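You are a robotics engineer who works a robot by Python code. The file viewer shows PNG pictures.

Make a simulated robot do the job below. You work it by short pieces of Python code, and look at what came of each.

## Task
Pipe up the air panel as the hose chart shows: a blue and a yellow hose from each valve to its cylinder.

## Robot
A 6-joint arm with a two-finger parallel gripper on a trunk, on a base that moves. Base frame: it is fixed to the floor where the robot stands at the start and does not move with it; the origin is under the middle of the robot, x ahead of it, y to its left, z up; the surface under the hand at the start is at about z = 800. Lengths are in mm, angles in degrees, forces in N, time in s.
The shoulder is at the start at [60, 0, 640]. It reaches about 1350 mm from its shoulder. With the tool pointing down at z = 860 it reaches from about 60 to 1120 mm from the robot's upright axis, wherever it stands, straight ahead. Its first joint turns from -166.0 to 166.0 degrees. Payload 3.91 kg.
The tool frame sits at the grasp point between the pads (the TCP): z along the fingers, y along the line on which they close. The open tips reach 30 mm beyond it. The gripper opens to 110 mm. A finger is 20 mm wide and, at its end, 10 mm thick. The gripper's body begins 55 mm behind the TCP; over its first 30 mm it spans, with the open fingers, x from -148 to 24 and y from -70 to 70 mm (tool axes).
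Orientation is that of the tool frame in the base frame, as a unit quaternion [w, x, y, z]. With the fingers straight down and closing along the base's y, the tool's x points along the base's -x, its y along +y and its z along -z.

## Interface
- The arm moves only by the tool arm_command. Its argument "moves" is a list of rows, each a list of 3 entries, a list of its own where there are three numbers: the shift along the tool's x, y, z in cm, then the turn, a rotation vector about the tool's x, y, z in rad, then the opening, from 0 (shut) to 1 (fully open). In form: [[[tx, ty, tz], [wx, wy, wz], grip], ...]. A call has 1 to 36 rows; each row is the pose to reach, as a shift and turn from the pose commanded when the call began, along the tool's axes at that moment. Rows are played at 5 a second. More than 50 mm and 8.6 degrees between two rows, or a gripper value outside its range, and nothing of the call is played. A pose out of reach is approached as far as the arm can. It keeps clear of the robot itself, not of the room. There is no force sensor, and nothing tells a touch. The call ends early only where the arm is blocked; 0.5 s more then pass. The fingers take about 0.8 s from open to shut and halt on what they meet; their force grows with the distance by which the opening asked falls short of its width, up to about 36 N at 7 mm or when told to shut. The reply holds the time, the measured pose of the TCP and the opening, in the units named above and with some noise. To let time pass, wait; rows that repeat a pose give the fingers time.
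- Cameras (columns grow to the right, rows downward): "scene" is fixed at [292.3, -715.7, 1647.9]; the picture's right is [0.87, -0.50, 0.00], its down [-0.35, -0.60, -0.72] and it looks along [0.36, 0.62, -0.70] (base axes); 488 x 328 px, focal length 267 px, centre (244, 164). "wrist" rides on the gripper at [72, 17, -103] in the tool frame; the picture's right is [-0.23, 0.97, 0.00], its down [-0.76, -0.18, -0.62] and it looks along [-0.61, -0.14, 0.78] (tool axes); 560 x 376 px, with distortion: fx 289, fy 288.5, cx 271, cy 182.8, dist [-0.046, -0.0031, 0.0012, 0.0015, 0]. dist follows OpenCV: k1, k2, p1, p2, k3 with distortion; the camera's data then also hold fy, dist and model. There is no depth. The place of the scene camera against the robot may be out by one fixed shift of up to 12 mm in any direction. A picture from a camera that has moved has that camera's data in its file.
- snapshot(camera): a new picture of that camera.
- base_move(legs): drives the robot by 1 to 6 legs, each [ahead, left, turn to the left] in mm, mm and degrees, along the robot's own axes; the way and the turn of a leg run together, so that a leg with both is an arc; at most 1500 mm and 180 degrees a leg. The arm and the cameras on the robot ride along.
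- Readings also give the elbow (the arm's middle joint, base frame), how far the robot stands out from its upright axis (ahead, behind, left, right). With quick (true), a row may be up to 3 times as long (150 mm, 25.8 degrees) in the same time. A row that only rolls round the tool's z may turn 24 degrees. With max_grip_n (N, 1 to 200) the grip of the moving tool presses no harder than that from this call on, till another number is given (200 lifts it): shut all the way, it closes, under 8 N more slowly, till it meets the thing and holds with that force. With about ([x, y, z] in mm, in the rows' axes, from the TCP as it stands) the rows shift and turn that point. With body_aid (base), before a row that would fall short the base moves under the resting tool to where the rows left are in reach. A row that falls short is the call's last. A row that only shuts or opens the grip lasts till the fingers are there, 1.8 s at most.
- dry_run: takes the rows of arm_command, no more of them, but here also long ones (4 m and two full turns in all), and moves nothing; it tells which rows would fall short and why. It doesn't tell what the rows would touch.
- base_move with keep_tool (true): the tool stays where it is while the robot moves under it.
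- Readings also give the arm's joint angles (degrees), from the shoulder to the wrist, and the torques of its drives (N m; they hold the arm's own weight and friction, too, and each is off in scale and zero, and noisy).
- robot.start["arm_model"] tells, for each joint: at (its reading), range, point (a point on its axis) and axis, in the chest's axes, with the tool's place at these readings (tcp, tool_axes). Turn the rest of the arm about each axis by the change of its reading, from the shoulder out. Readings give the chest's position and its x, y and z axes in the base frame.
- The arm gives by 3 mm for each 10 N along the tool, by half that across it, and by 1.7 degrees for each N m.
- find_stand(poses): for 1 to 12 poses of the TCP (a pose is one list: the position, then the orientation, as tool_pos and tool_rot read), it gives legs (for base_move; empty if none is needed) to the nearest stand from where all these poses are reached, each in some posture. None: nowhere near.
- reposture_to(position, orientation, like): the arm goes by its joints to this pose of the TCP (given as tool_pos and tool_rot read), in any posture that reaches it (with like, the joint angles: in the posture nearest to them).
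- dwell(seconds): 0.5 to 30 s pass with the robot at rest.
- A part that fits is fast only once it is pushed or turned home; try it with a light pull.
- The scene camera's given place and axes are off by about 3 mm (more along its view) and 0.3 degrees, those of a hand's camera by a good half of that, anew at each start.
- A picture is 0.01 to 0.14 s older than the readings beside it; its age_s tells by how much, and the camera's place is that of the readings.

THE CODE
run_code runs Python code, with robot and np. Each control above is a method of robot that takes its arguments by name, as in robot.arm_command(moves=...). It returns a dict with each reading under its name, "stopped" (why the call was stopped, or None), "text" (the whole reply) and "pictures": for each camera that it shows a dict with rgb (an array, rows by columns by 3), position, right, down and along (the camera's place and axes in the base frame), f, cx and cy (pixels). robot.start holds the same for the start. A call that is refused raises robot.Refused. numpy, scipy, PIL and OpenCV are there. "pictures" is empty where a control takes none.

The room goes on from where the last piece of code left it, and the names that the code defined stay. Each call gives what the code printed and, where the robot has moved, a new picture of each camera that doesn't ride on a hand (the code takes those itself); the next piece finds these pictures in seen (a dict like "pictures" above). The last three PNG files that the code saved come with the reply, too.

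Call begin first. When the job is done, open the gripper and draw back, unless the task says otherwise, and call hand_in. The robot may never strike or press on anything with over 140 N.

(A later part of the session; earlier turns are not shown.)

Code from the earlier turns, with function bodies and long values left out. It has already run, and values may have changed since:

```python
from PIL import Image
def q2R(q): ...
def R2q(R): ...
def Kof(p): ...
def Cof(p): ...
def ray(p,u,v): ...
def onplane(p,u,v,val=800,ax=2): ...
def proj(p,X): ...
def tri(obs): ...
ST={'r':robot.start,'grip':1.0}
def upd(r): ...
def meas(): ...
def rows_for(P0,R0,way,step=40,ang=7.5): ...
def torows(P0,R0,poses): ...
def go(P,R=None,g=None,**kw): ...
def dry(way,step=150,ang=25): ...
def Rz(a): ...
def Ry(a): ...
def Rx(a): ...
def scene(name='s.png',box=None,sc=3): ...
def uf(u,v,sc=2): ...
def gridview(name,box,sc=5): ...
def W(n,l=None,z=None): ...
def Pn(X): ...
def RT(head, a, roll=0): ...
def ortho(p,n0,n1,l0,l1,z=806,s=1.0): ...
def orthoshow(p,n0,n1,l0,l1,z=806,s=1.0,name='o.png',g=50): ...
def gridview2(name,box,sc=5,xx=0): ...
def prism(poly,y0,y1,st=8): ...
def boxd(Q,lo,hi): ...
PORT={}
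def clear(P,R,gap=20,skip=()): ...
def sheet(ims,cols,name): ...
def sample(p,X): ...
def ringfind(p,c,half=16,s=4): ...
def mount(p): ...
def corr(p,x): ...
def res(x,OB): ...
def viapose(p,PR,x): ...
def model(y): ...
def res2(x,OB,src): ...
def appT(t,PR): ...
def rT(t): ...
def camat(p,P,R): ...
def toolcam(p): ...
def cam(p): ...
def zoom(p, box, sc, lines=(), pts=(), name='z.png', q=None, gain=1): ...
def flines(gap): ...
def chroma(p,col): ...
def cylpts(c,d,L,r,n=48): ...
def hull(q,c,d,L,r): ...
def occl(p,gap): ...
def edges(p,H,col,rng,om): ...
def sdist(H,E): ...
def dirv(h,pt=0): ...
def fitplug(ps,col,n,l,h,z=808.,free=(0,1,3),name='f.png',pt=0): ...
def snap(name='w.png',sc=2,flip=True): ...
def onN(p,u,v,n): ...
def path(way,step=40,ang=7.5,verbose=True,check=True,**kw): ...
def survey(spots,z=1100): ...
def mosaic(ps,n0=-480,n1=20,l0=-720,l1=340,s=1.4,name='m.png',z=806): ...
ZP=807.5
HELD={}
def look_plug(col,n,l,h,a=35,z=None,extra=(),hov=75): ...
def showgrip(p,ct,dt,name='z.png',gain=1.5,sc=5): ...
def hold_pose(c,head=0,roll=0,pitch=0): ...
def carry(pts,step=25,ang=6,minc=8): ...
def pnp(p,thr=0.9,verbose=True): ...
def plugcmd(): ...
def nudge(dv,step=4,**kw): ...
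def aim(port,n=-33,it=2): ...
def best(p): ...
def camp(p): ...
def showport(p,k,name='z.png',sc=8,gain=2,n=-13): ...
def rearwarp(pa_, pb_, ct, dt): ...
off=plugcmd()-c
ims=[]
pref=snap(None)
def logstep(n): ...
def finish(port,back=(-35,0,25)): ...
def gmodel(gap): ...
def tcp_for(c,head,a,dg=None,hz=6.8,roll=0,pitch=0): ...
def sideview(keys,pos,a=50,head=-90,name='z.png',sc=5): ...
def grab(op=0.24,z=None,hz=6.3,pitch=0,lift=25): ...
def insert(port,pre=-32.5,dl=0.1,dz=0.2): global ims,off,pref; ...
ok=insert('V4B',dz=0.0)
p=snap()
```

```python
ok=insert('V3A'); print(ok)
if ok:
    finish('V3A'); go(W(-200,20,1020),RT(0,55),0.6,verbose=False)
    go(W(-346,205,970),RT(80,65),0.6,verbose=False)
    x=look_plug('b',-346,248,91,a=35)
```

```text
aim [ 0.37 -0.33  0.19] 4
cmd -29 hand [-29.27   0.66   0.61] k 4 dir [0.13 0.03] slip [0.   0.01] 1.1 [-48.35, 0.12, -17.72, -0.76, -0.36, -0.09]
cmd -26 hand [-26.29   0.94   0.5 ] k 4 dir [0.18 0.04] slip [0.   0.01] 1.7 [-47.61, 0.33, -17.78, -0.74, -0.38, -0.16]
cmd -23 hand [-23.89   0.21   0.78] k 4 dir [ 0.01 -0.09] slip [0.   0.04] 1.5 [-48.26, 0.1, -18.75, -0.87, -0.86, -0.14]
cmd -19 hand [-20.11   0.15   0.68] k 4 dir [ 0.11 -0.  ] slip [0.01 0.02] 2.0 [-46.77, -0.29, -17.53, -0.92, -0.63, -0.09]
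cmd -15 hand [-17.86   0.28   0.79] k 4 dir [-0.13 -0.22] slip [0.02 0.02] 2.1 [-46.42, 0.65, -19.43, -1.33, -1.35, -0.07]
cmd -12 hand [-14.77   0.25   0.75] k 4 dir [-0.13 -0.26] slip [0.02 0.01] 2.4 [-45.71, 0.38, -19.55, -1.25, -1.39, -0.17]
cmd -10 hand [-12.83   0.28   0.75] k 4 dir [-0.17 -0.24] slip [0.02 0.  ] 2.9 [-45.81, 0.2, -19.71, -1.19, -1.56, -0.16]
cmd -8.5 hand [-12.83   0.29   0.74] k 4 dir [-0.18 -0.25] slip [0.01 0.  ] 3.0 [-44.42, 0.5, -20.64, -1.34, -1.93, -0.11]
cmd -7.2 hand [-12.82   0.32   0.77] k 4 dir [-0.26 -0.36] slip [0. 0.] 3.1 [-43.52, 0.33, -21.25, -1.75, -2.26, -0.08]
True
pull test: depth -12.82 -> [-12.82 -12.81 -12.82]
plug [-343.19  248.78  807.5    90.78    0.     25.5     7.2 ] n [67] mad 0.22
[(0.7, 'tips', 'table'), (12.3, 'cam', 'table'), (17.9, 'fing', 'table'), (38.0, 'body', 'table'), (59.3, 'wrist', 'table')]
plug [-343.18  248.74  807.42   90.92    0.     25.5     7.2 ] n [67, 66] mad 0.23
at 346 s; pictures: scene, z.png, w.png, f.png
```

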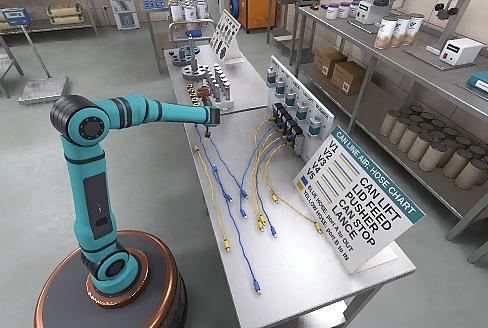

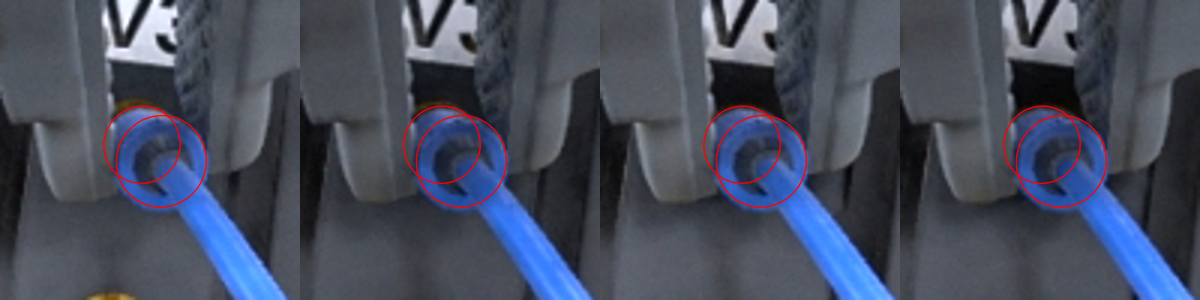

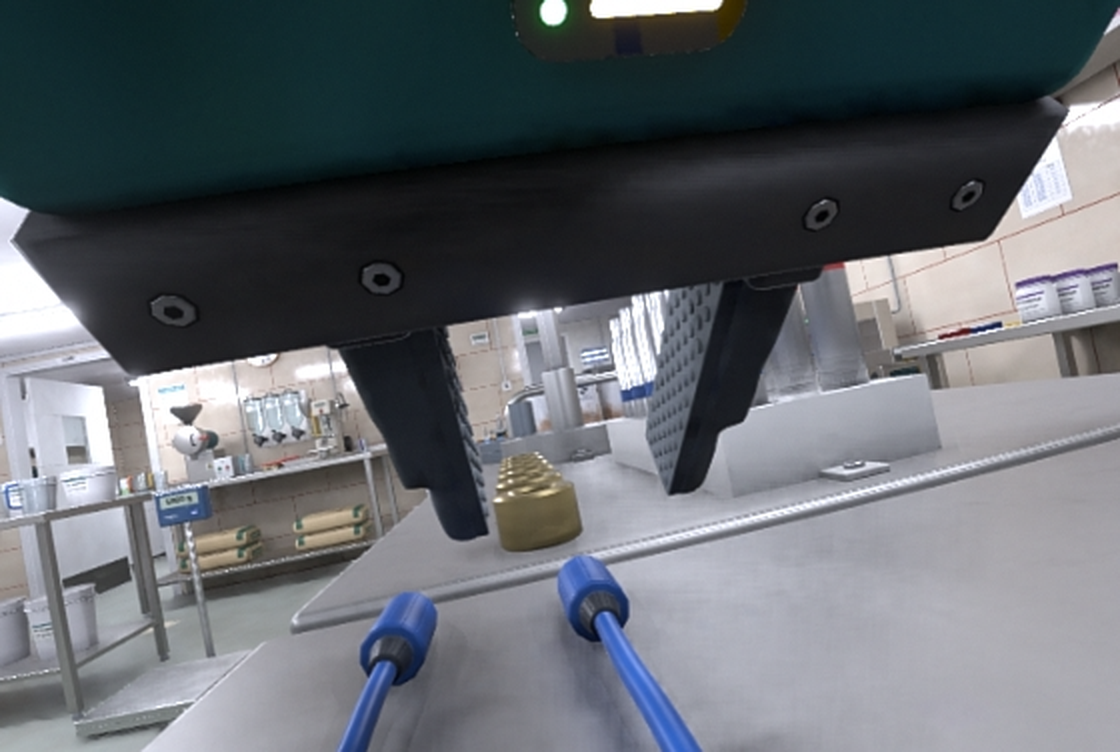

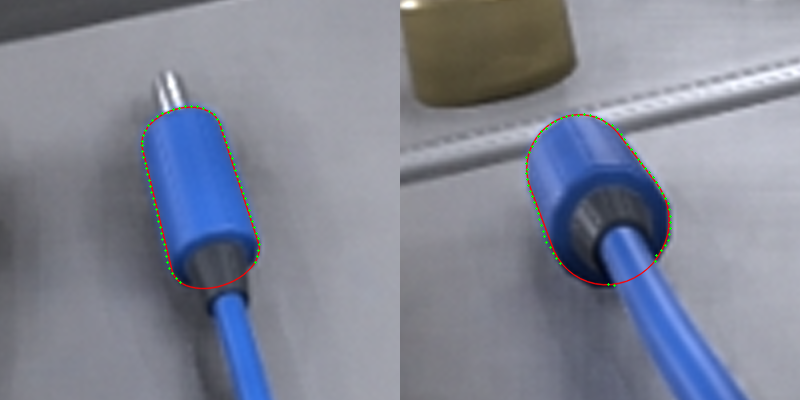

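```python
grab(); Image.open('z.png').save('z0.png')
carry([(-330,230,895,88),(-240,170,935,50),(-115,112,925,10,-12),(-55,104,898,0,-20)])
p=snap('w0.png'); pnp(p);
ok=insert('V1A',dz=0.4); print(ok)
if ok: finish('V1A')
```

```text
t 347.9 pos [-341.12  226.35  826.6 ] err [ 1.71 -0.39  0.  ] rerr [-0.3   0.12  0.22] gap 26.3 J [-20.9, 11.3, 0.0, 112.3, 71.1, 47.2, -105.8]
t 348.5 pos [-340.9   226.29  826.7 ] err [ 1.93 -0.44  0.1 ] rerr [-0.21 -0.3   0.11] gap 13.2 J [-20.8, 11.3, 0.0, 112.5, 71.7, 47.3, -106.4]
in-hand shift axial 0.46 up -0.06
t 354.2 pos [-75.08 109.45 917.5 ] err [ 2.39 -1.1   1.5 ] rerr [ 0.19 -0.13  0.14] gap 13.2 J [-22.8, 19.7, 0.0, 91.2, -64.6, 44.5, 63.7]
pnp ['CL_OUT', 'V2A'] [-0.44  0.58 -1.09 -0.03  0.01 -0.04] rms 0.11 plug [-53.18 102.79 898.42] dir deg [-0.17  0.18]
aim [0.16 0.12 0.02] 1
cmd -29 hand [-29.24   0.07   0.73] k 1 dir [-0.1   0.01] slip [ 0.01 -0.  ] 1.3 [-53.77, 0.2, -17.24, -0.9, -0.3, -0.09]
cmd -26 hand [-26.22   0.48  -0.38] k 1 dir [-0.09 -0.01] slip [ 0. -0.] 1.0 [-54.0, 0.39, -17.69, -0.85, -0.2, -0.1]
cmd -23 hand [-23.49  -0.31  -0.52] k 1 dir [-0.09 -0.1 ] slip [0. 0.] 1.1 [-55.19, 0.54, -18.76, -1.24, -0.4, -0.09]
cmd -19 hand [-19.1   -0.2   -0.29] k 1 dir [-0.31 -0.44] slip [ 0.01 -0.  ] 1.6 [-57.71, 0.07, -20.37, -1.59, -1.02, -0.1]
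cmd -15 hand [-17.09  -0.31  -0.32] k 1 dir [-0.26 -0.59] slip [ 0. -0.] 1.7 [-55.01, 0.41, -20.7, -1.76, -1.22, -0.1]
cmd -12 hand [-15.91   0.01  -0.33] k 1 dir [-0.42 -0.67] slip [ 0.07 -0.04] 1.8 [-53.21, 0.73, -21.49, -1.94, -1.72, -0.12]
cmd -10 hand [-12.44   0.01  -0.45] k 1 dir [-0.47 -0.47] slip [ 0.05 -0.03] 2.0 [-53.28, 0.8, -20.16, -1.69, -1.72, -0.11]
cmd -8.5 hand [-12.03   0.05  -0.36] k 1 dir [-0.35 -0.47] slip [ 0.02 -0.03] 1.9 [-52.31, 0.55, -20.93, -1.94, -1.71, -0.08]
cmd -7.2 hand [-11.91  -0.03  -0.32] k 1 dir [-0.28 -0.55] slip [ 0.07 -0.02] 2.0 [-52.35, 0.14, -21.55, -2.01, -1.77, -0.09]
cmd -6 hand [-12.28   0.24  -0.32] k 1 dir [-0.45 -0.72] slip [ 0.05 -0.02] 2.1 [-52.3, -0.04, -22.79, -2.52, -2.75, -0.01]
True
pull test: depth -12.28 -> [-11.83 -11.61 -11.62]
at 366 s; pictures: scene, w0.png, z.png, w.png
```

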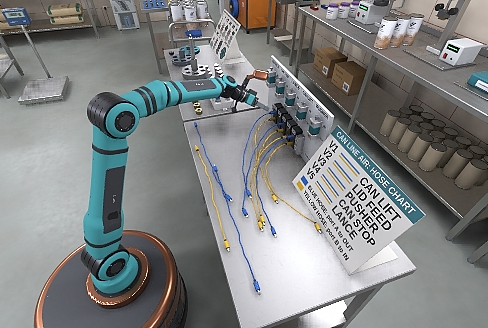

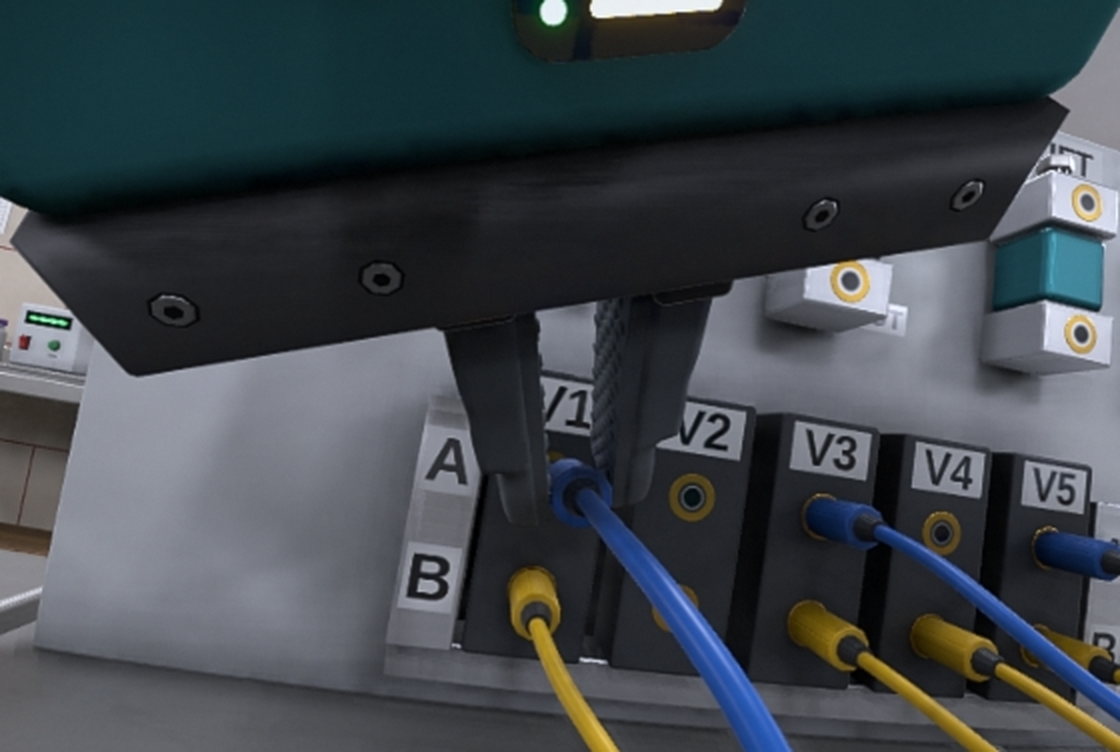

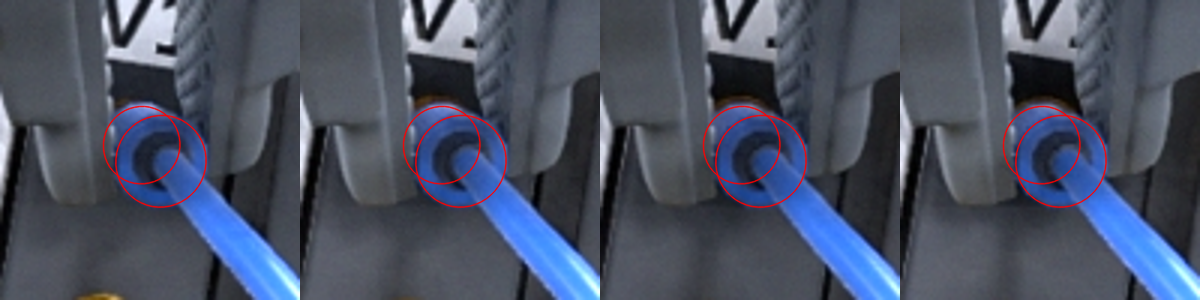

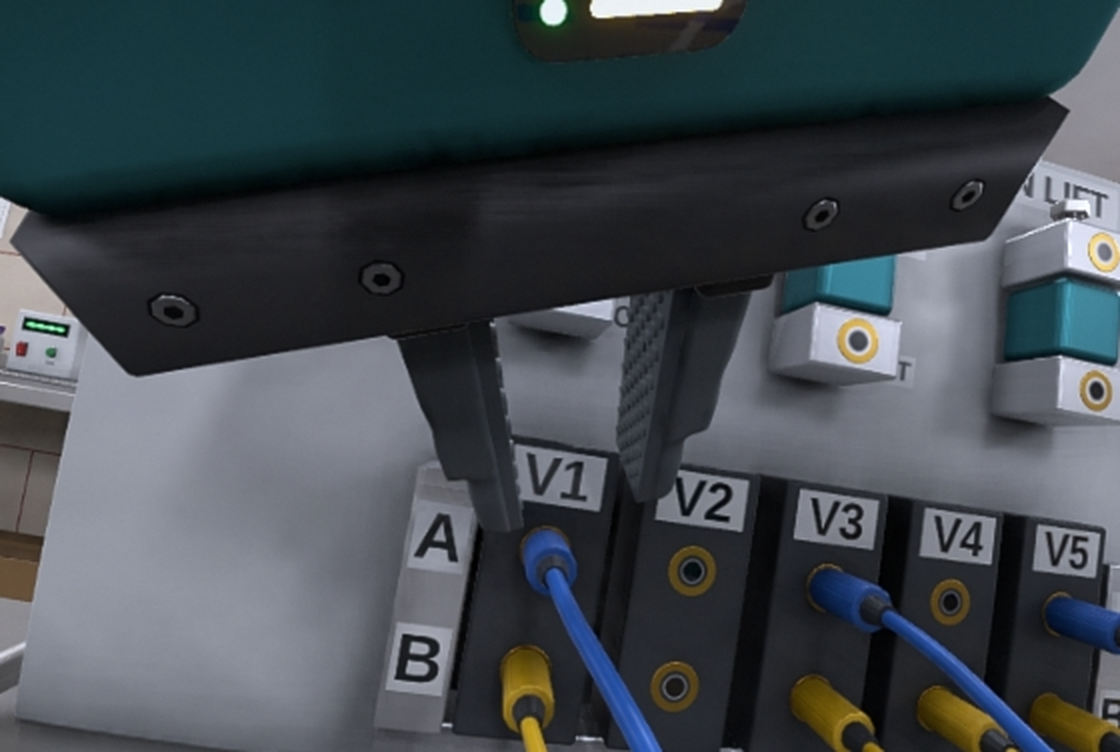

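```python
go(W(-130,120,970),RT(-30,45),0.2,verbose=False)
p=sideview(['V1A','V1B','V3A','V3B','V4B','V5B'],(-100,135,935),55,-80)
go(W(-220,130,1050),RT(-20,70),verbose=False)
SV=survey([(-400,130),(-400,-130),(-400,-400)],1130); mosaic(SV)
```

```text
[(38.7, 'tips', 'V1A'), (47.2, 'body', 'cCS'), (48.2, 'body', 'cLF')]
t 369.4 pos [-98.47 134.6  935.6 ] err [ 1.53 -0.4   0.6 ] rerr [ 0.07 -0.15 -0.09] gap 21.5 J [-23.5, 35.4, 0.0, 58.1, -31.9, 101.2, 113.4]
pnp ['V2A'] [ 0.63  0.08  0.2  -0.01 -0.01  0.02] rms 0.04 plug [-95.81 120.57 910.1 ] dir deg [-53.04 -19.53]
at 379 s; pictures: scene, w.png, z.png, m.png
```

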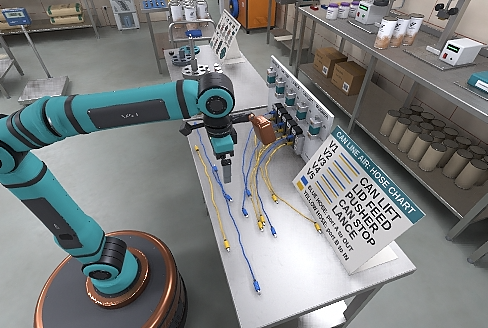

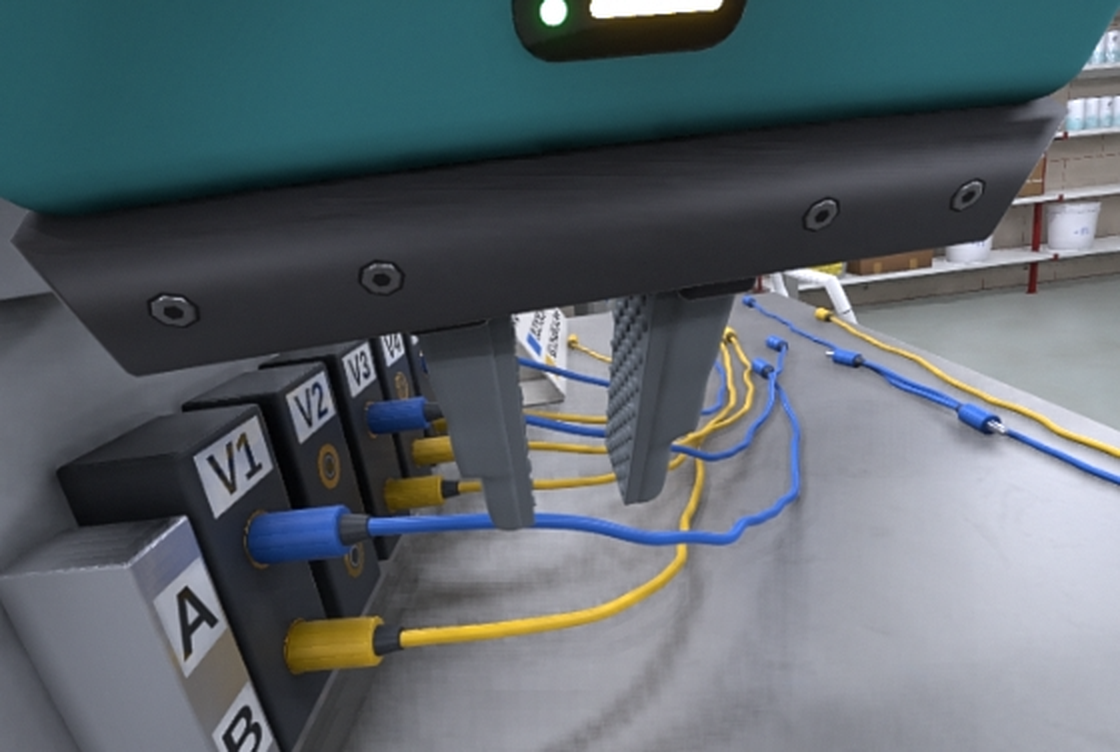

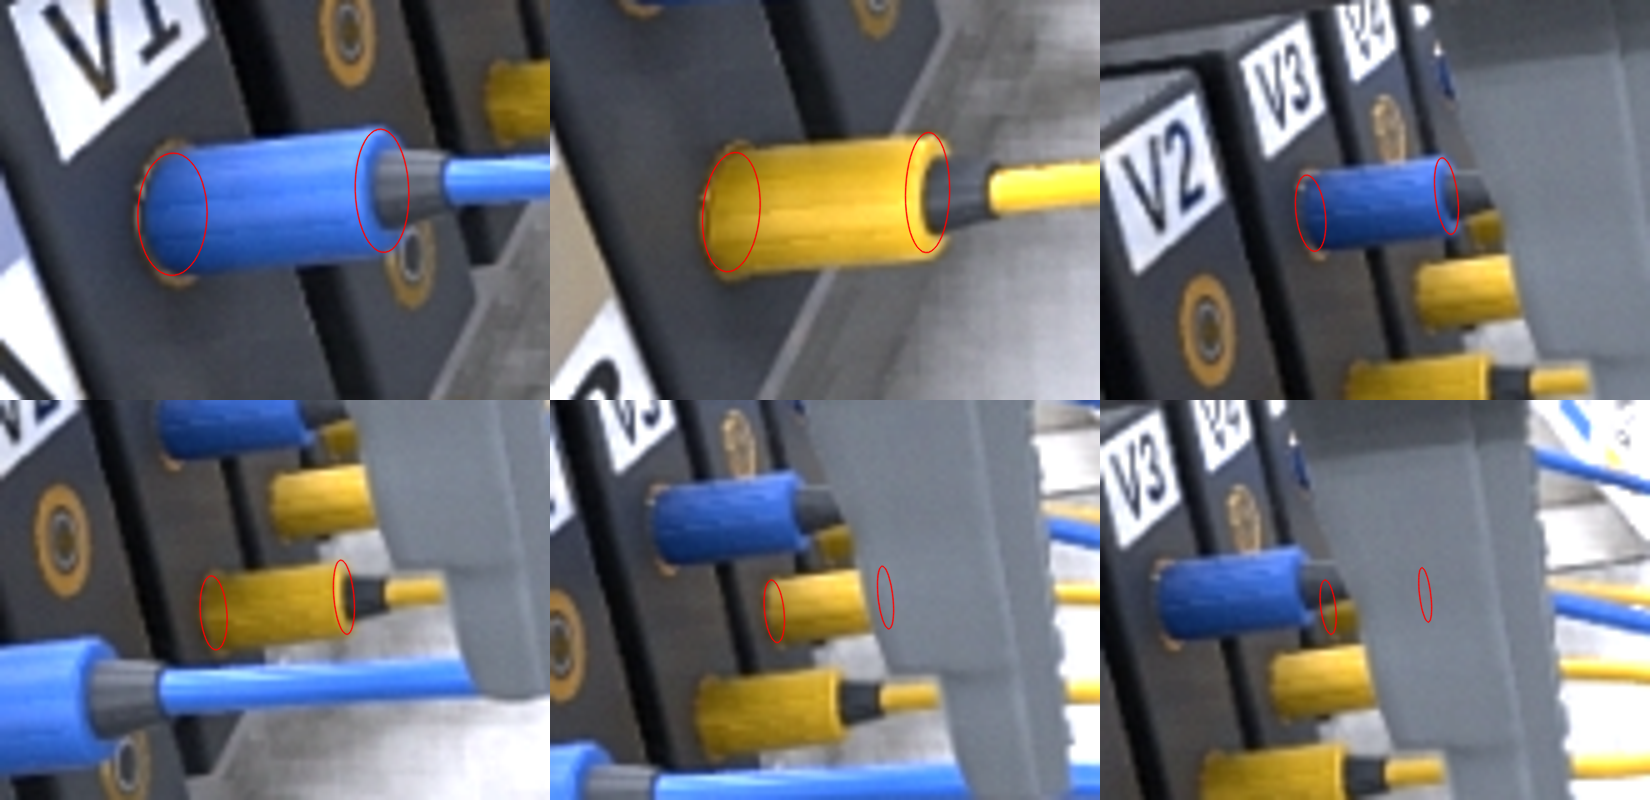

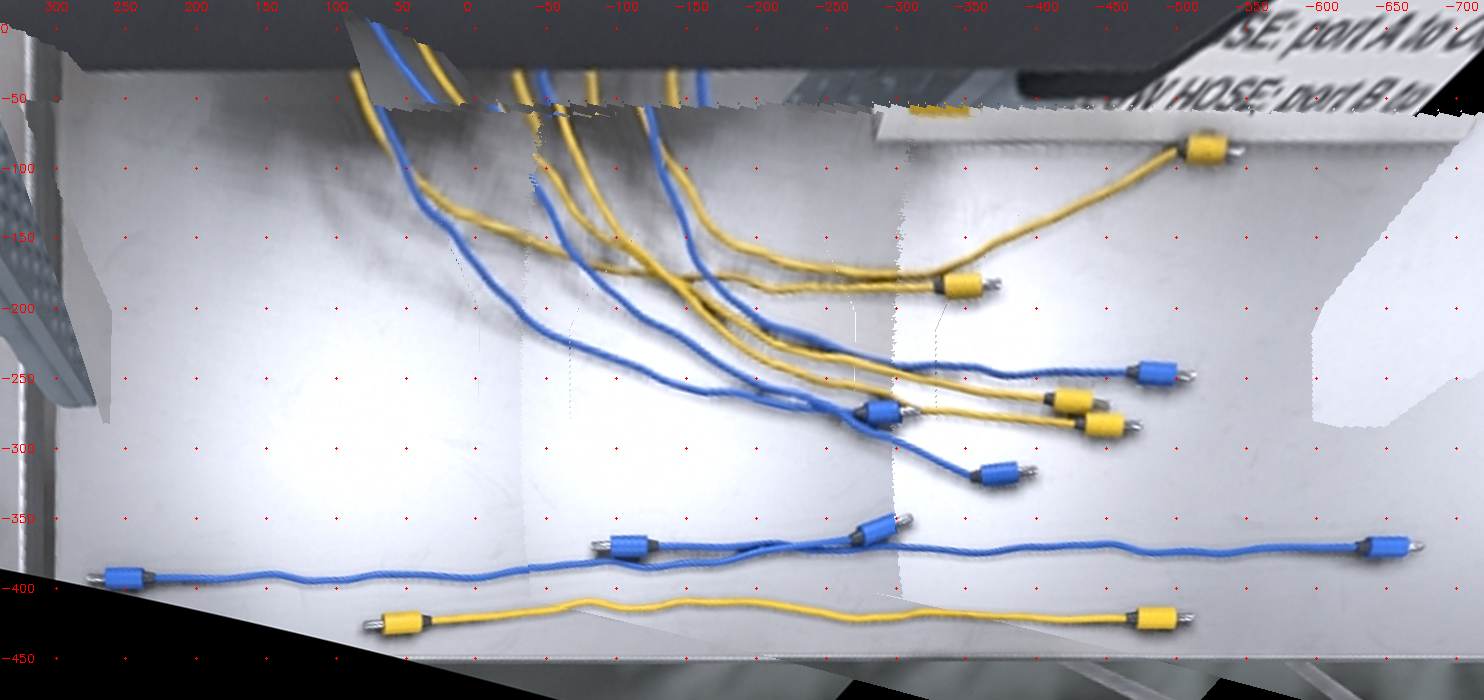

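```python
go(W(-392,205,980),RT(80,65),0.6,verbose=False)
x=look_plug('b',-392,250,90,a=45); grab()
print(clear(*hold_pose(PORT['LF_OUT']+[-12.8,0,0]),14))
carry([(-385,225,950,88),(-360,200,1080,70),(-240,215,1090,30),(-110,224,1020,5),(-55,224,990,0)],step=20)
p=snap(); pnp(p);
```

```text
plug [-391.44  250.09  807.5    90.39    0.     25.5     7.2 ] n [67] mad 0.16
[(0.7, 'tips', 'table'), (21.9, 'fing', 'table'), (38.2, 'cam', 'table'), (50.9, 'body', 'table'), (65.1, 'copper', 'rack')]
plug [-391.67  249.45  808.35   90.24    0.     25.5     7.2 ] n [68, 73] mad 0.2
t 387.2 pos [-389.1   229.76  829.7 ] err [ 2.49 -0.4   0.22] rerr [-0.26 -0.32 -0.14] gap 26.6 J [-25.4, 7.6, 0.0, 113.6, 56.4, 42.9, -90.7]
t 387.7 pos [-391.12  228.71  828.7 ] err [ 0.46 -1.45 -0.78] rerr [ 0.09 -0.17  0.24] gap 13.3 J [-25.5, 7.5, 0.0, 113.9, 56.4, 42.5, -90.4]
in-hand shift axial 1.03 up 0.54
[(4.8, 'tips', 'cLF'), (26.0, 'fing', 'cLF'), (28.6, 'copper', 'rLF'), (28.9, 'copper', 'panel'), (38.8, 'tips', 'panel')]
t 395.5 pos [ -75.48  222.89 1012.5 ] err [-0.17 -1.11  1.05] rerr [ 0.05  0.06 -0.08] gap 13.3 J [-26.0, 24.1, 0.0, 70.9, -33.8, 51.8, 51.3]
pnp ['CS_OUT', 'LA_OUT', 'V2A'] [ 0.02 -0.   -0.1   0.02 -0.01  0.  ] rms 0.02 plug [-54.65 223.36 990.33] dir deg [ 0.05 -0.02]
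at 396 s; pictures: scene, f.png, z.png, w.png
```

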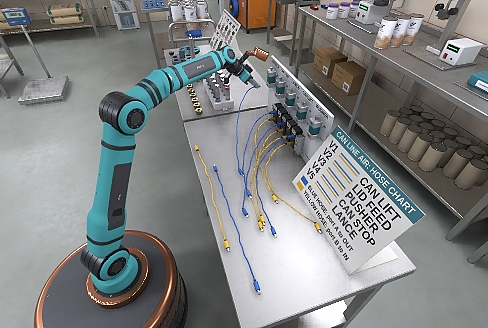

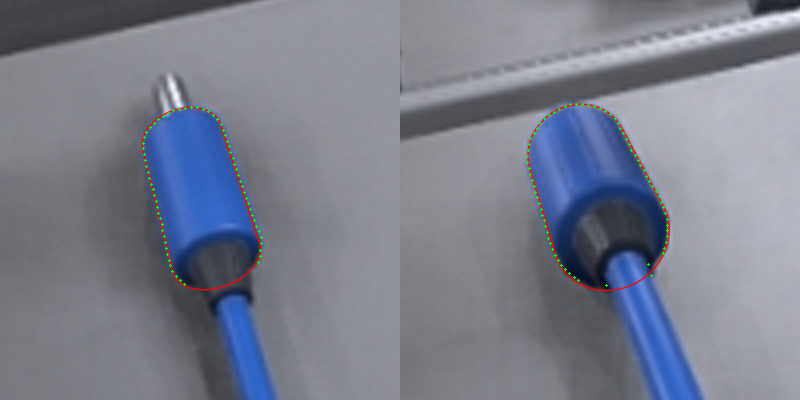

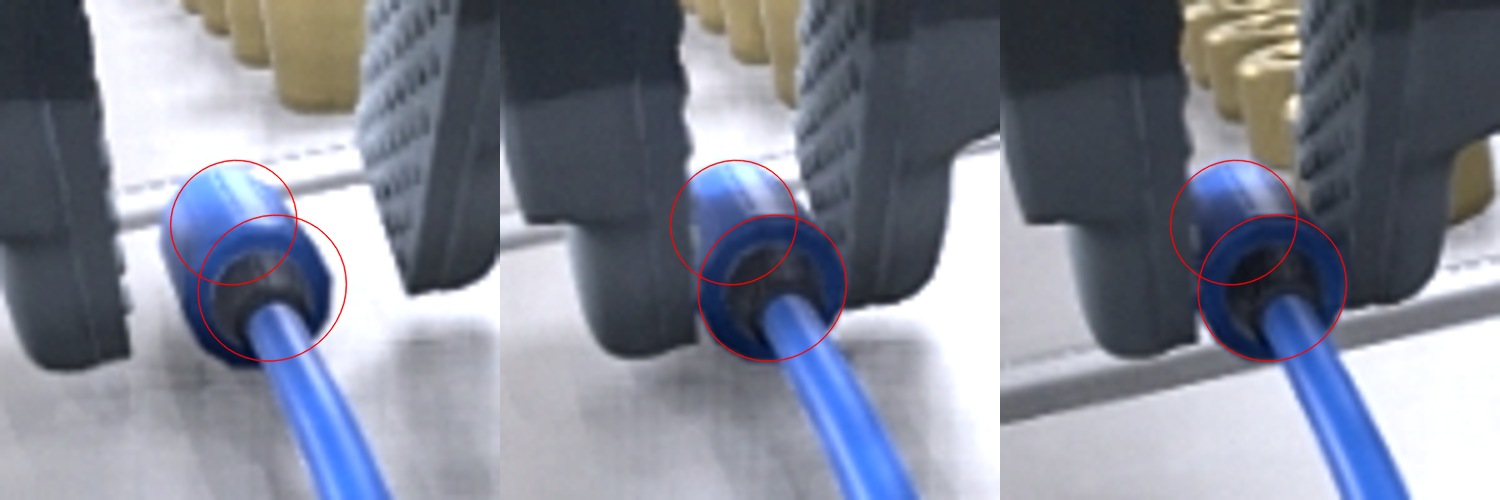

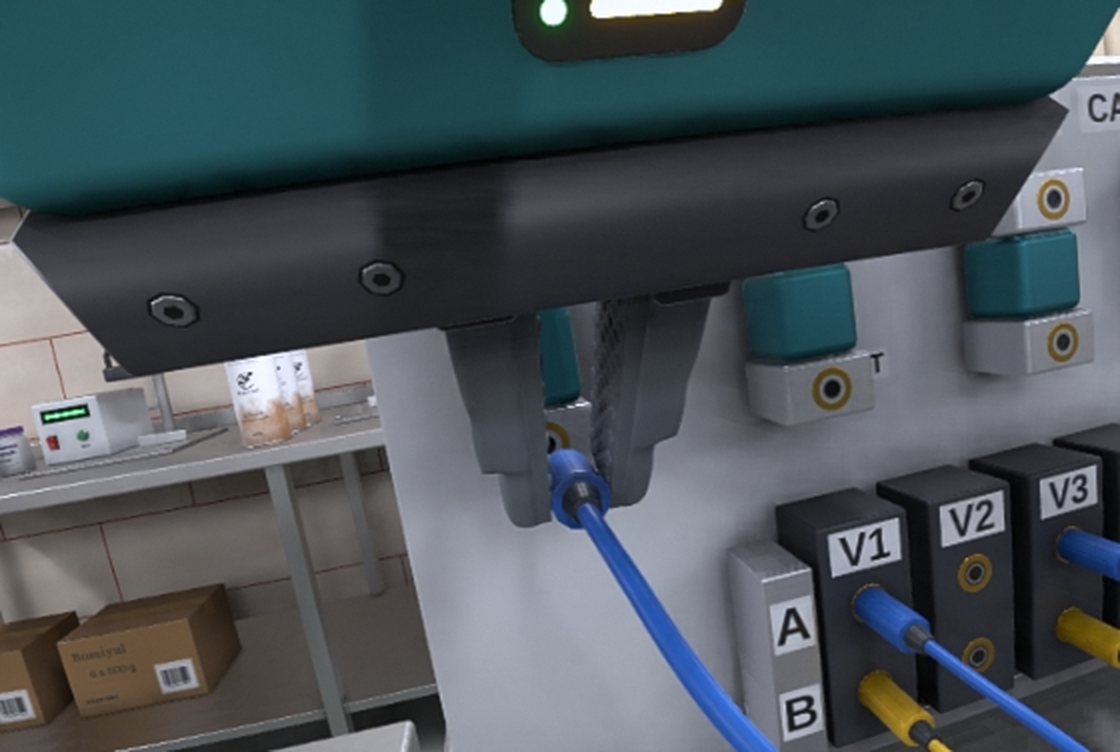

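```python
carry([(-150,224,1030,10),(-300,290,1140,20),(-300,300,1200,20)],step=20)
ps=scene('s0.png',(150,50,350,280),4)
carry([(-230,270,1100,10),(-110,230,1020,3),(-55,224,990,0)],step=20)
ps=scene('s.png',(150,50,350,280),4)
```

```text
t 400.0 pos [-318.56  292.35 1221.  ] err [ 0.53 -0.7  -0.45] rerr [ 0.02 -0.01 -0.06] gap 13.3 J [-39.5, 10.5, 0.0, 68.0, -24.5, 63.2, 35.1]
t 404.9 pos [ -75.19  224.38 1010.7 ] err [ 0.12  0.38 -0.75] rerr [ 0.19 -0.33 -0.25] gap 13.3 J [-26.1, 24.1, 0.0, 70.9, -34.2, 51.6, 51.5]
at 405 s; pictures: scene, s0.png, s.png
```

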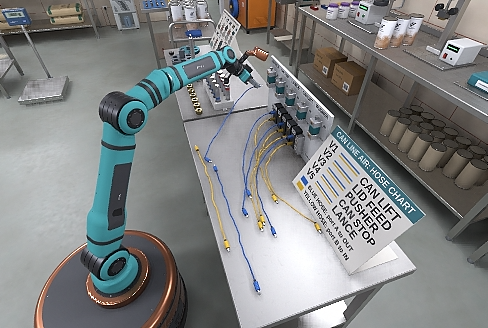

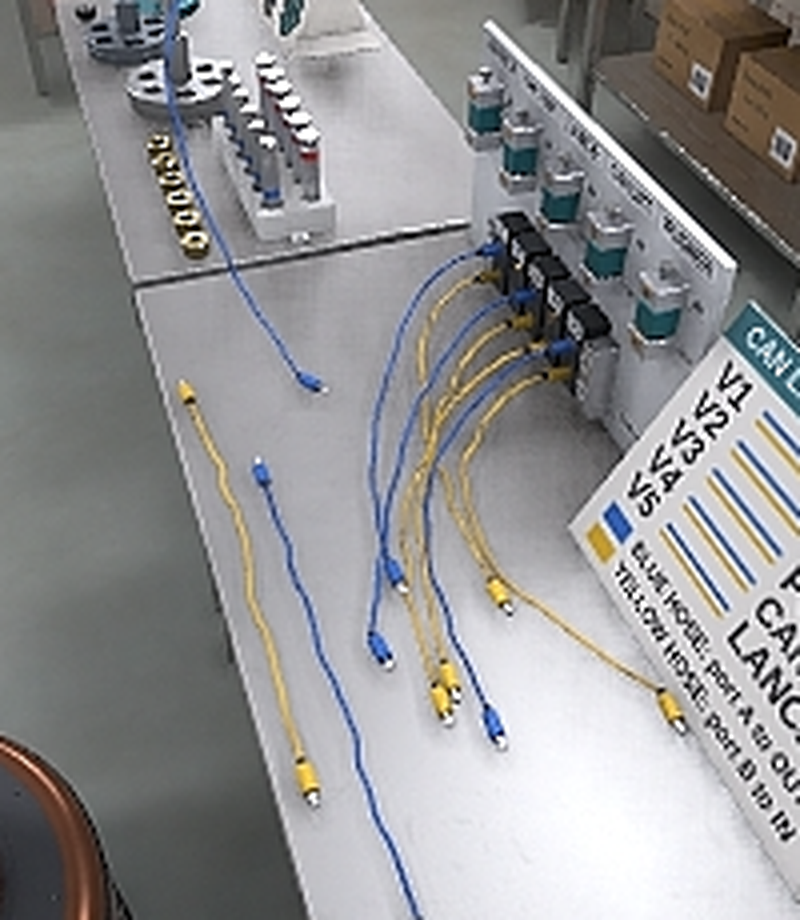

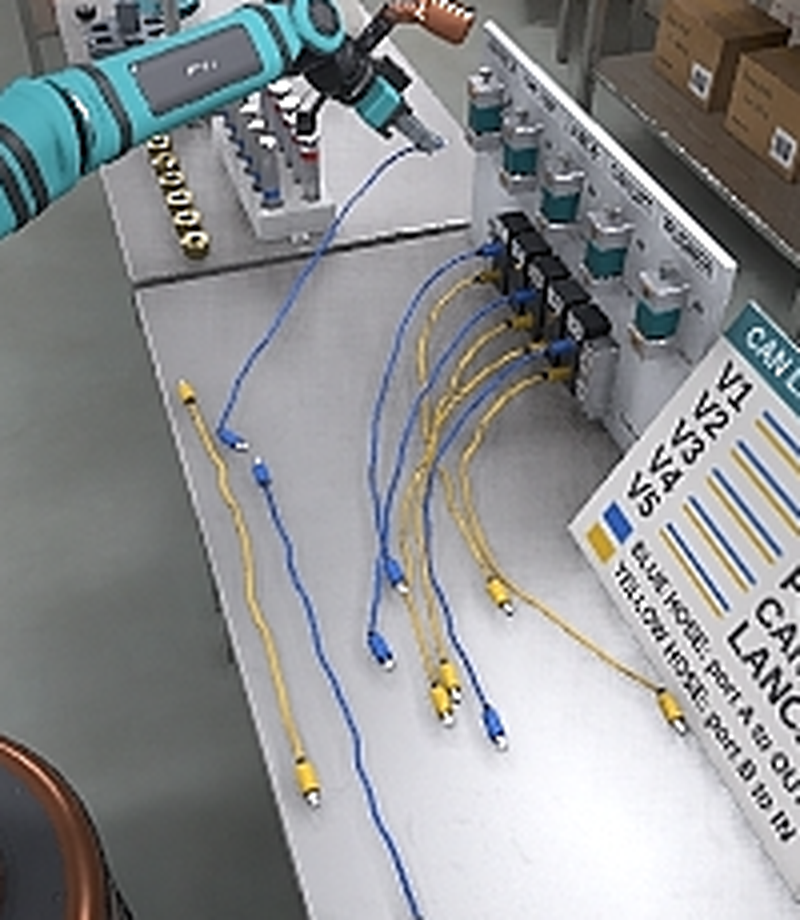

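```python
ok=insert('LF_OUT',dz=0.2); print(ok)
if ok:
    finish('LF_OUT',back=(-35,0,35)); go(W(-250,180,1150),RT(0,60),verbose=False)
    SV=survey([(-420,130),(-420,-130),(-420,-400)],1130); mosaic(SV)
```

```text
aim [ 0.22 -0.03  0.57] 2
cmd -29 hand [-28.41  -0.08   0.47] k 2 dir [0.1  0.23] slip [-0.03 -0.01] 1.0 [-59.7, 0.48, -17.8, -0.76, -0.85, -0.17]
cmd -26 hand [-25.2    0.15   0.3 ] k 2 dir [0.08 0.2 ] slip [-0.   -0.01] 1.1 [-59.19, 0.13, -17.84, -0.66, -0.88, -0.16]
cmd -23 hand [-23.65  -0.07   0.48] k 2 dir [0.13 0.11] slip [-0.02 -0.05] 1.5 [-57.79, 0.39, -18.25, -0.79, -0.95, -0.18]
cmd -19 hand [-20.23   0.14   0.5 ] k 2 dir [0.16 0.06] slip [-0.02 -0.07] 2.1 [-57.65, 0.27, -18.41, -0.98, -1.27, -0.23]
cmd -15 hand [-17.93  -0.17   0.8 ] k 2 dir [-0.09 -0.46] slip [-0.07 -0.07] 2.5 [-57.82, 0.25, -19.77, -1.59, -2.68, -0.27]
cmd -12 hand [-15.25   0.35   0.8 ] k 2 dir [ 0.06 -0.62] slip [-0.03 -0.05] 2.9 [-59.16, 0.47, -19.95, -1.57, -2.56, -0.18]
cmd -10 hand [-13.23  -0.2    0.57] k 2 dir [-0.03 -0.46] slip [-0.03 -0.05] 2.9 [-56.88, 0.18, -18.85, -1.44, -2.45, -0.23]
cmd -8.5 hand [-12.75  -0.17   0.55] k 2 dir [-0.1  -0.53] slip [-0.03 -0.06] 3.2 [-55.31, 0.54, -19.92, -1.49, -2.91, -0.28]
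cmd -7.2 hand [-13.31   0.17   0.79] k 2 dir [-0.04 -0.53] slip [-0.01 -0.09] 3.1 [-55.62, 0.21, -20.36, -1.82, -3.36, -0.18]
True
pull test: depth -13.31 -> [-13.   -13.41 -13.17]
at 426 s; pictures: scene, z.png, w.png, m.png
```

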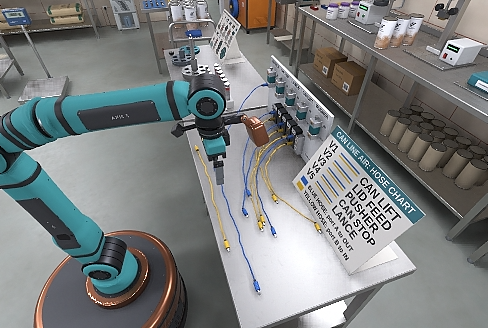

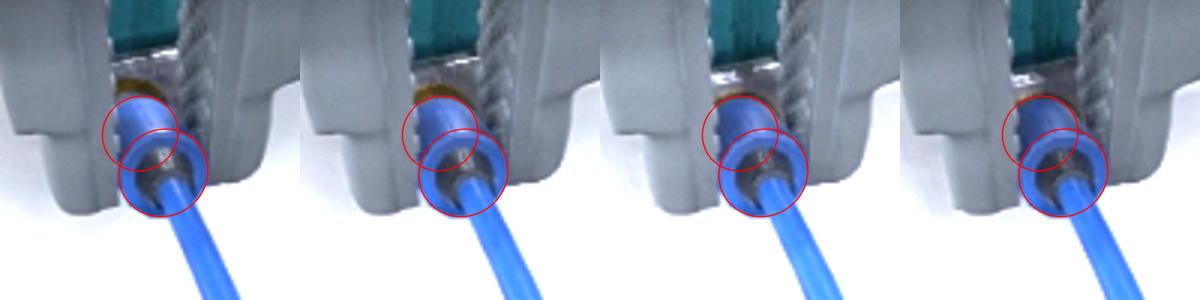

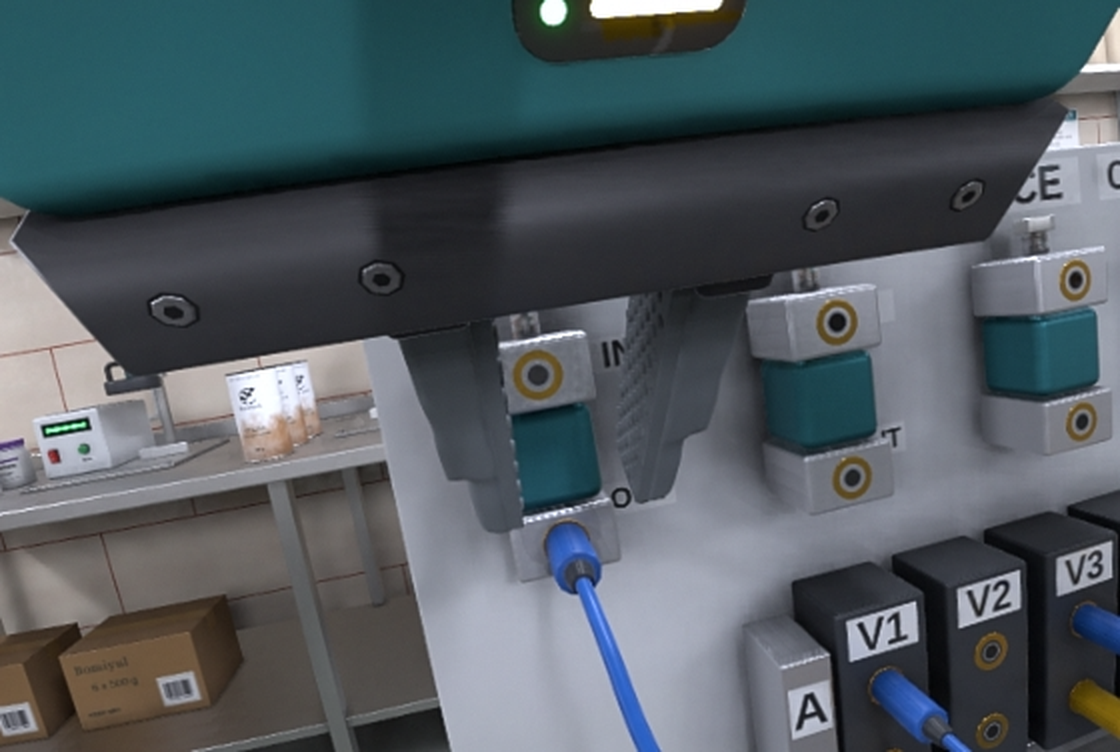

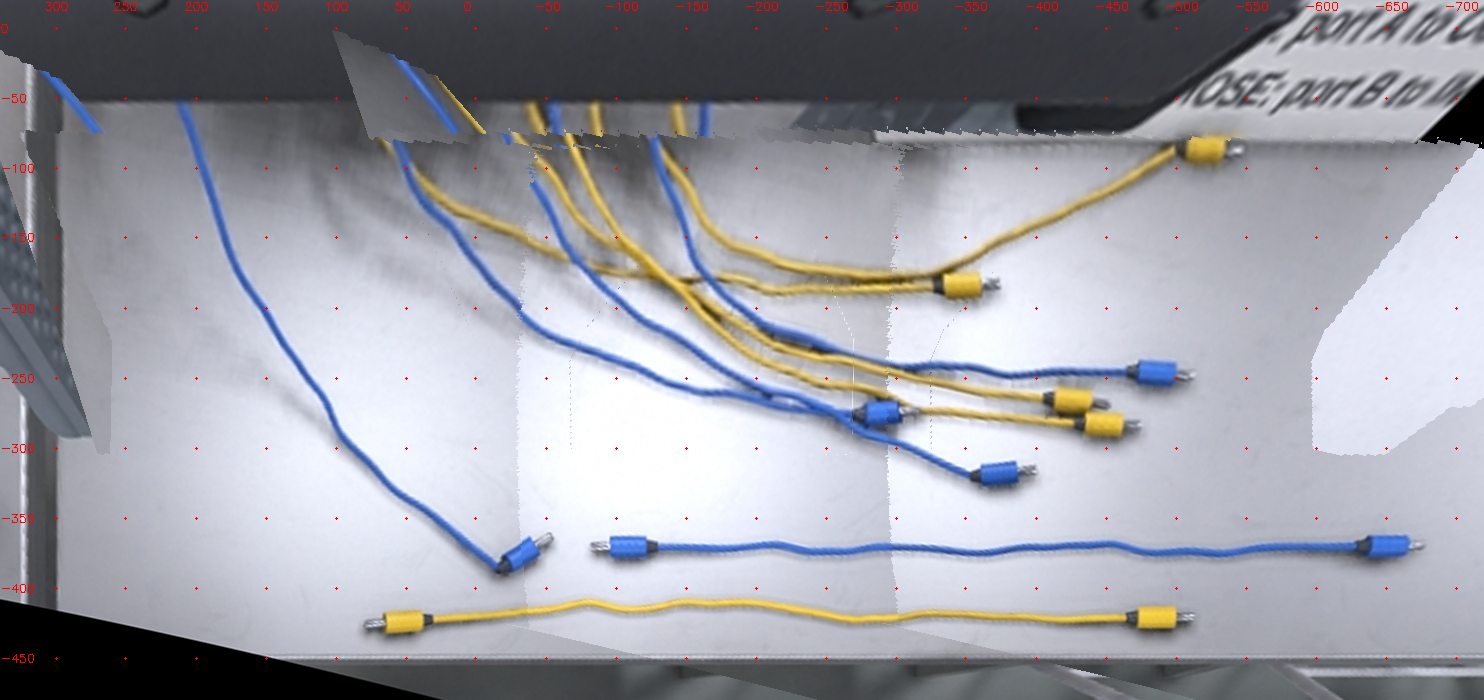

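```python
go(W(-370,-150,980),RT(80,65),0.6,verbose=False)
x=look_plug('b',-370,-110,90,a=35); grab()
carry([(-372,-70,880,88),(-330,-10,930,70),(-220,-20,950,40),(-115,-48,930,10,0),(-55,-52,898,0,0)],step=20)
p=snap(); pnp(p);
```

```text
plug [-369.42 -107.82  807.5    89.72    0.     25.5     7.2 ] n [66] mad 0.15
[(0.7, 'tips', 'table'), (12.3, 'cam', 'table'), (17.9, 'fing', 'table'), (38.0, 'body', 'table'), (59.3, 'wrist', 'table')]
plug [-369.85 -107.68  807.66   89.5     0.     25.5     7.2 ] n [66, 64] mad 0.4
t 433.0 pos [-368.68 -130.98  827.1 ] err [ 1.36 -1.29  0.5 ] rerr [-0.01 -0.07 -0.06] gap 26.3 J [12.8, -0.7, 0.0, 127.1, 60.7, 70.2, -121.6]
t 433.5 pos [-368.82 -130.81  827.  ] err [ 1.22 -1.12  0.4 ] rerr [-0.06 -0.25 -0.12] gap 13.5 J [12.8, -0.7, 0.0, 127.1, 60.7, 70.2, -121.5]
in-hand shift axial 0.56 up 0.08
t 440.0 pos [-76.41 -52.64 917.2 ] err [ 1.16 -0.64  0.18] rerr [-0.05  0.   -0.17] gap 13.5 J [-8.6, 10.7, 0.0, 102.9, -53.3, 21.1, 63.4]
pnp ['V2A', 'V2B'] [-0.12  0.1  -0.27 -0.01  0.01  0.01] rms 0.02 plug [-54.5  -52.55 897.96] dir deg [0.15 0.03]
at 440 s; pictures: scene, f.png, z.png, w.png
```

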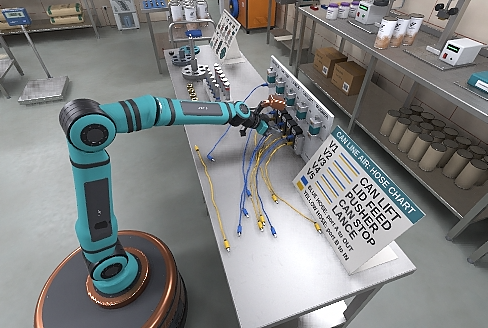

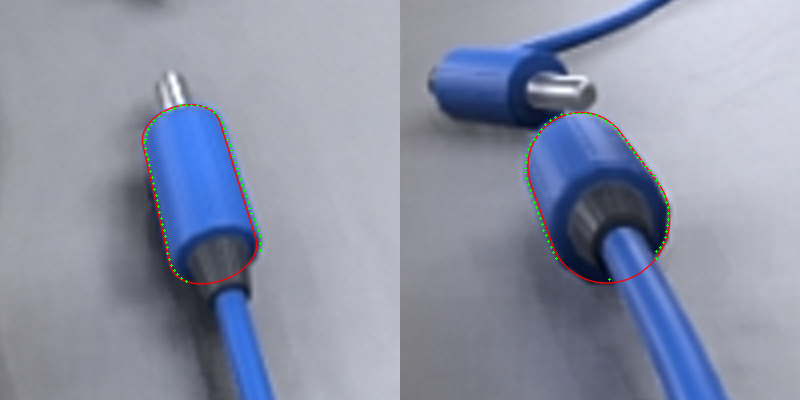

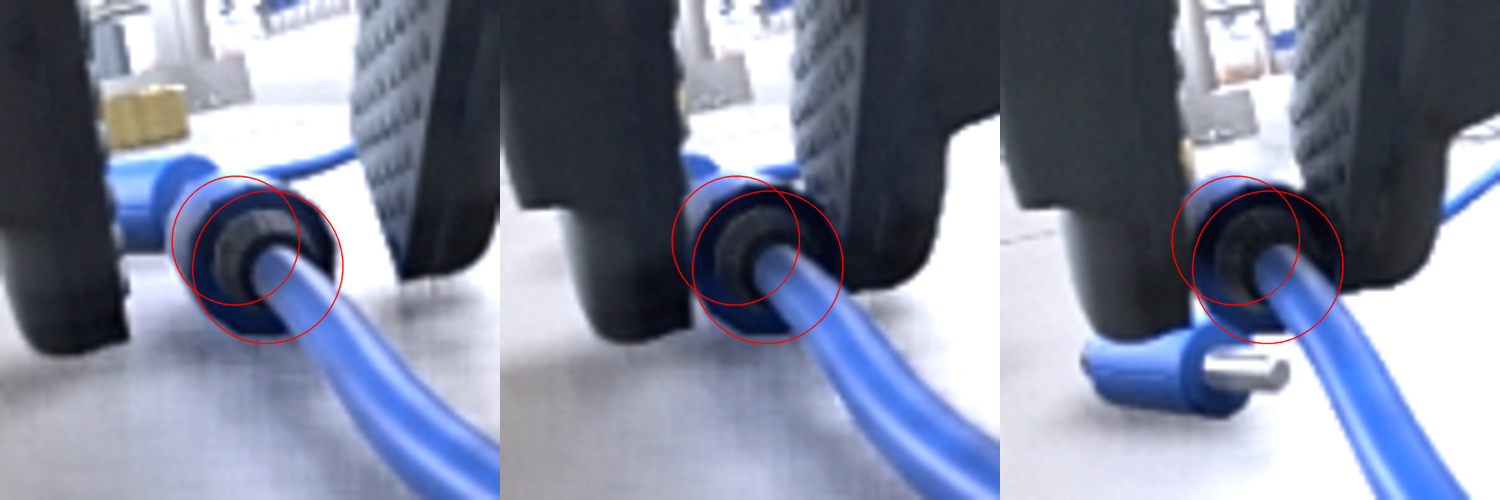

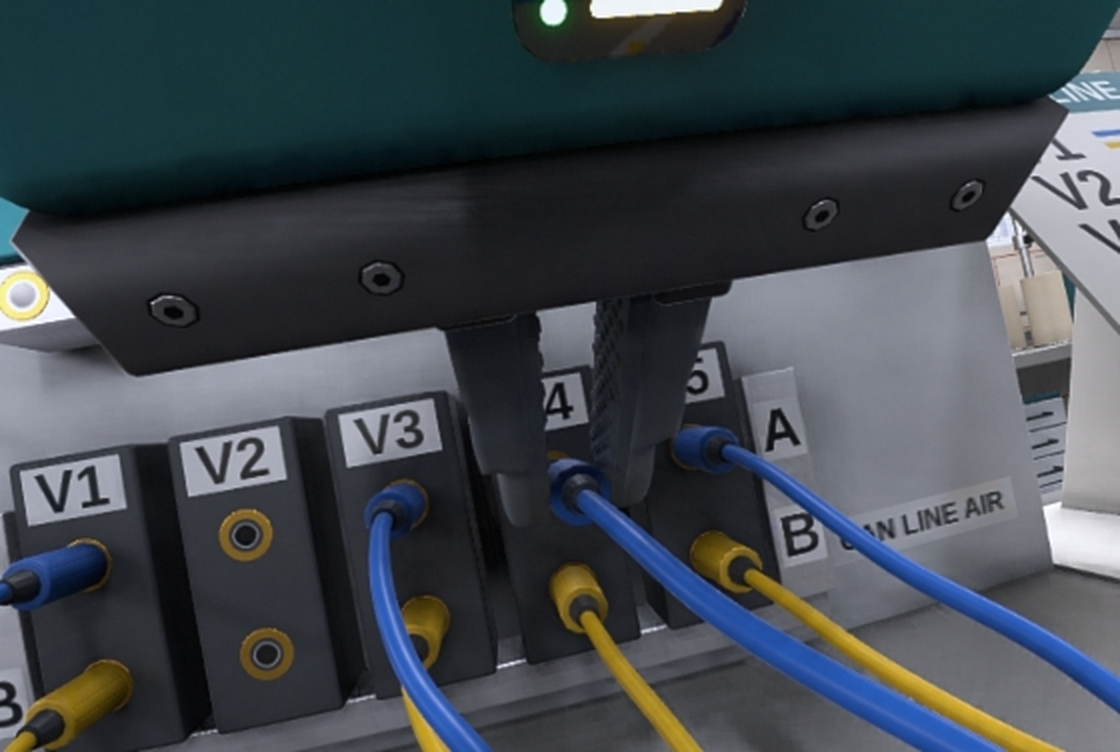

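```python
ok=insert('V4A',dz=0.4); print(ok)
if ok:
    finish('V4A'); go(W(-220,-40,1030),RT(0,55),0.6,verbose=False)
    go(W(-424,10,980),RT(80,65),0.6,verbose=False)
    x=look_plug('y',-424,51,93,a=35)
```

```text
aim [-0.17 -0.08  0.39] 2
cmd -29 hand [-28.85   0.35   0.77] k 2 dir [0.18 0.01] slip [-0.  0.] 1.2 [-43.68, -0.04, -17.55, -0.42, -0.71, -0.16]
cmd -26 hand [-25.54   0.48   0.41] k 2 dir [0.17 0.03] slip [-0.02 -0.02] 1.3 [-44.15, 0.29, -17.74, -0.44, -0.71, -0.24]
cmd -23 hand [-23.23   0.05  -0.22] k 2 dir [ 0.06 -0.12] slip [-0.   -0.01] 2.0 [-44.87, 0.35, -19.43, -0.68, -1.25, -0.14]
cmd -19 hand [-19.89  -0.13  -0.13] k 2 dir [ 0.06 -0.15] slip [ 0.   -0.04] 2.2 [-44.38, 0.31, -19.12, -0.58, -1.37, -0.17]
cmd -15 hand [-17.64  -0.07  -0.06] k 2 dir [ 0.08 -0.42] slip [ 0.   -0.04] 2.6 [-43.28, 0.49, -20.12, -0.88, -1.81, -0.09]
cmd -12 hand [-14.58  -0.07  -0.09] k 2 dir [ 0.18 -0.4 ] slip [ 0.02 -0.03] 2.9 [-43.54, 0.43, -20.77, -0.66, -1.78, -0.24]
cmd -10 hand [-12.83  -0.09  -0.06] k 2 dir [ 0.07 -0.41] slip [ 0.03 -0.02] 2.9 [-44.1, 0.51, -20.26, -0.92, -2.02, -0.18]
cmd -8.5 hand [-12.75  -0.11  -0.06] k 2 dir [ 0.09 -0.53] slip [ 0.03 -0.03] 2.6 [-42.23, 0.27, -22.55, -1.2, -2.49, -0.13]
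cmd -7.2 hand [-12.79  -0.01   0.01] k 2 dir [ 0.08 -0.57] slip [-0.01 -0.02] 2.9 [-41.85, 0.27, -22.79, -1.3, -2.66, -0.06]
True
pull test: depth -12.79 -> [-12.71 -12.59 -12.81]
plug [-422.8    54.56  807.5    94.06    0.     25.5     7.2 ] n [66] mad 0.22
[(0.7, 'tips', 'table'), (12.3, 'cam', 'table'), (17.9, 'fing', 'table'), (38.0, 'body', 'table'), (59.3, 'wrist', 'table')]
plug [-422.83   53.6   808.52   94.11    0.     25.5     7.2 ] n [67, 75] mad 0.18
at 457 s; pictures: scene, z.png, w.png, f.png
```

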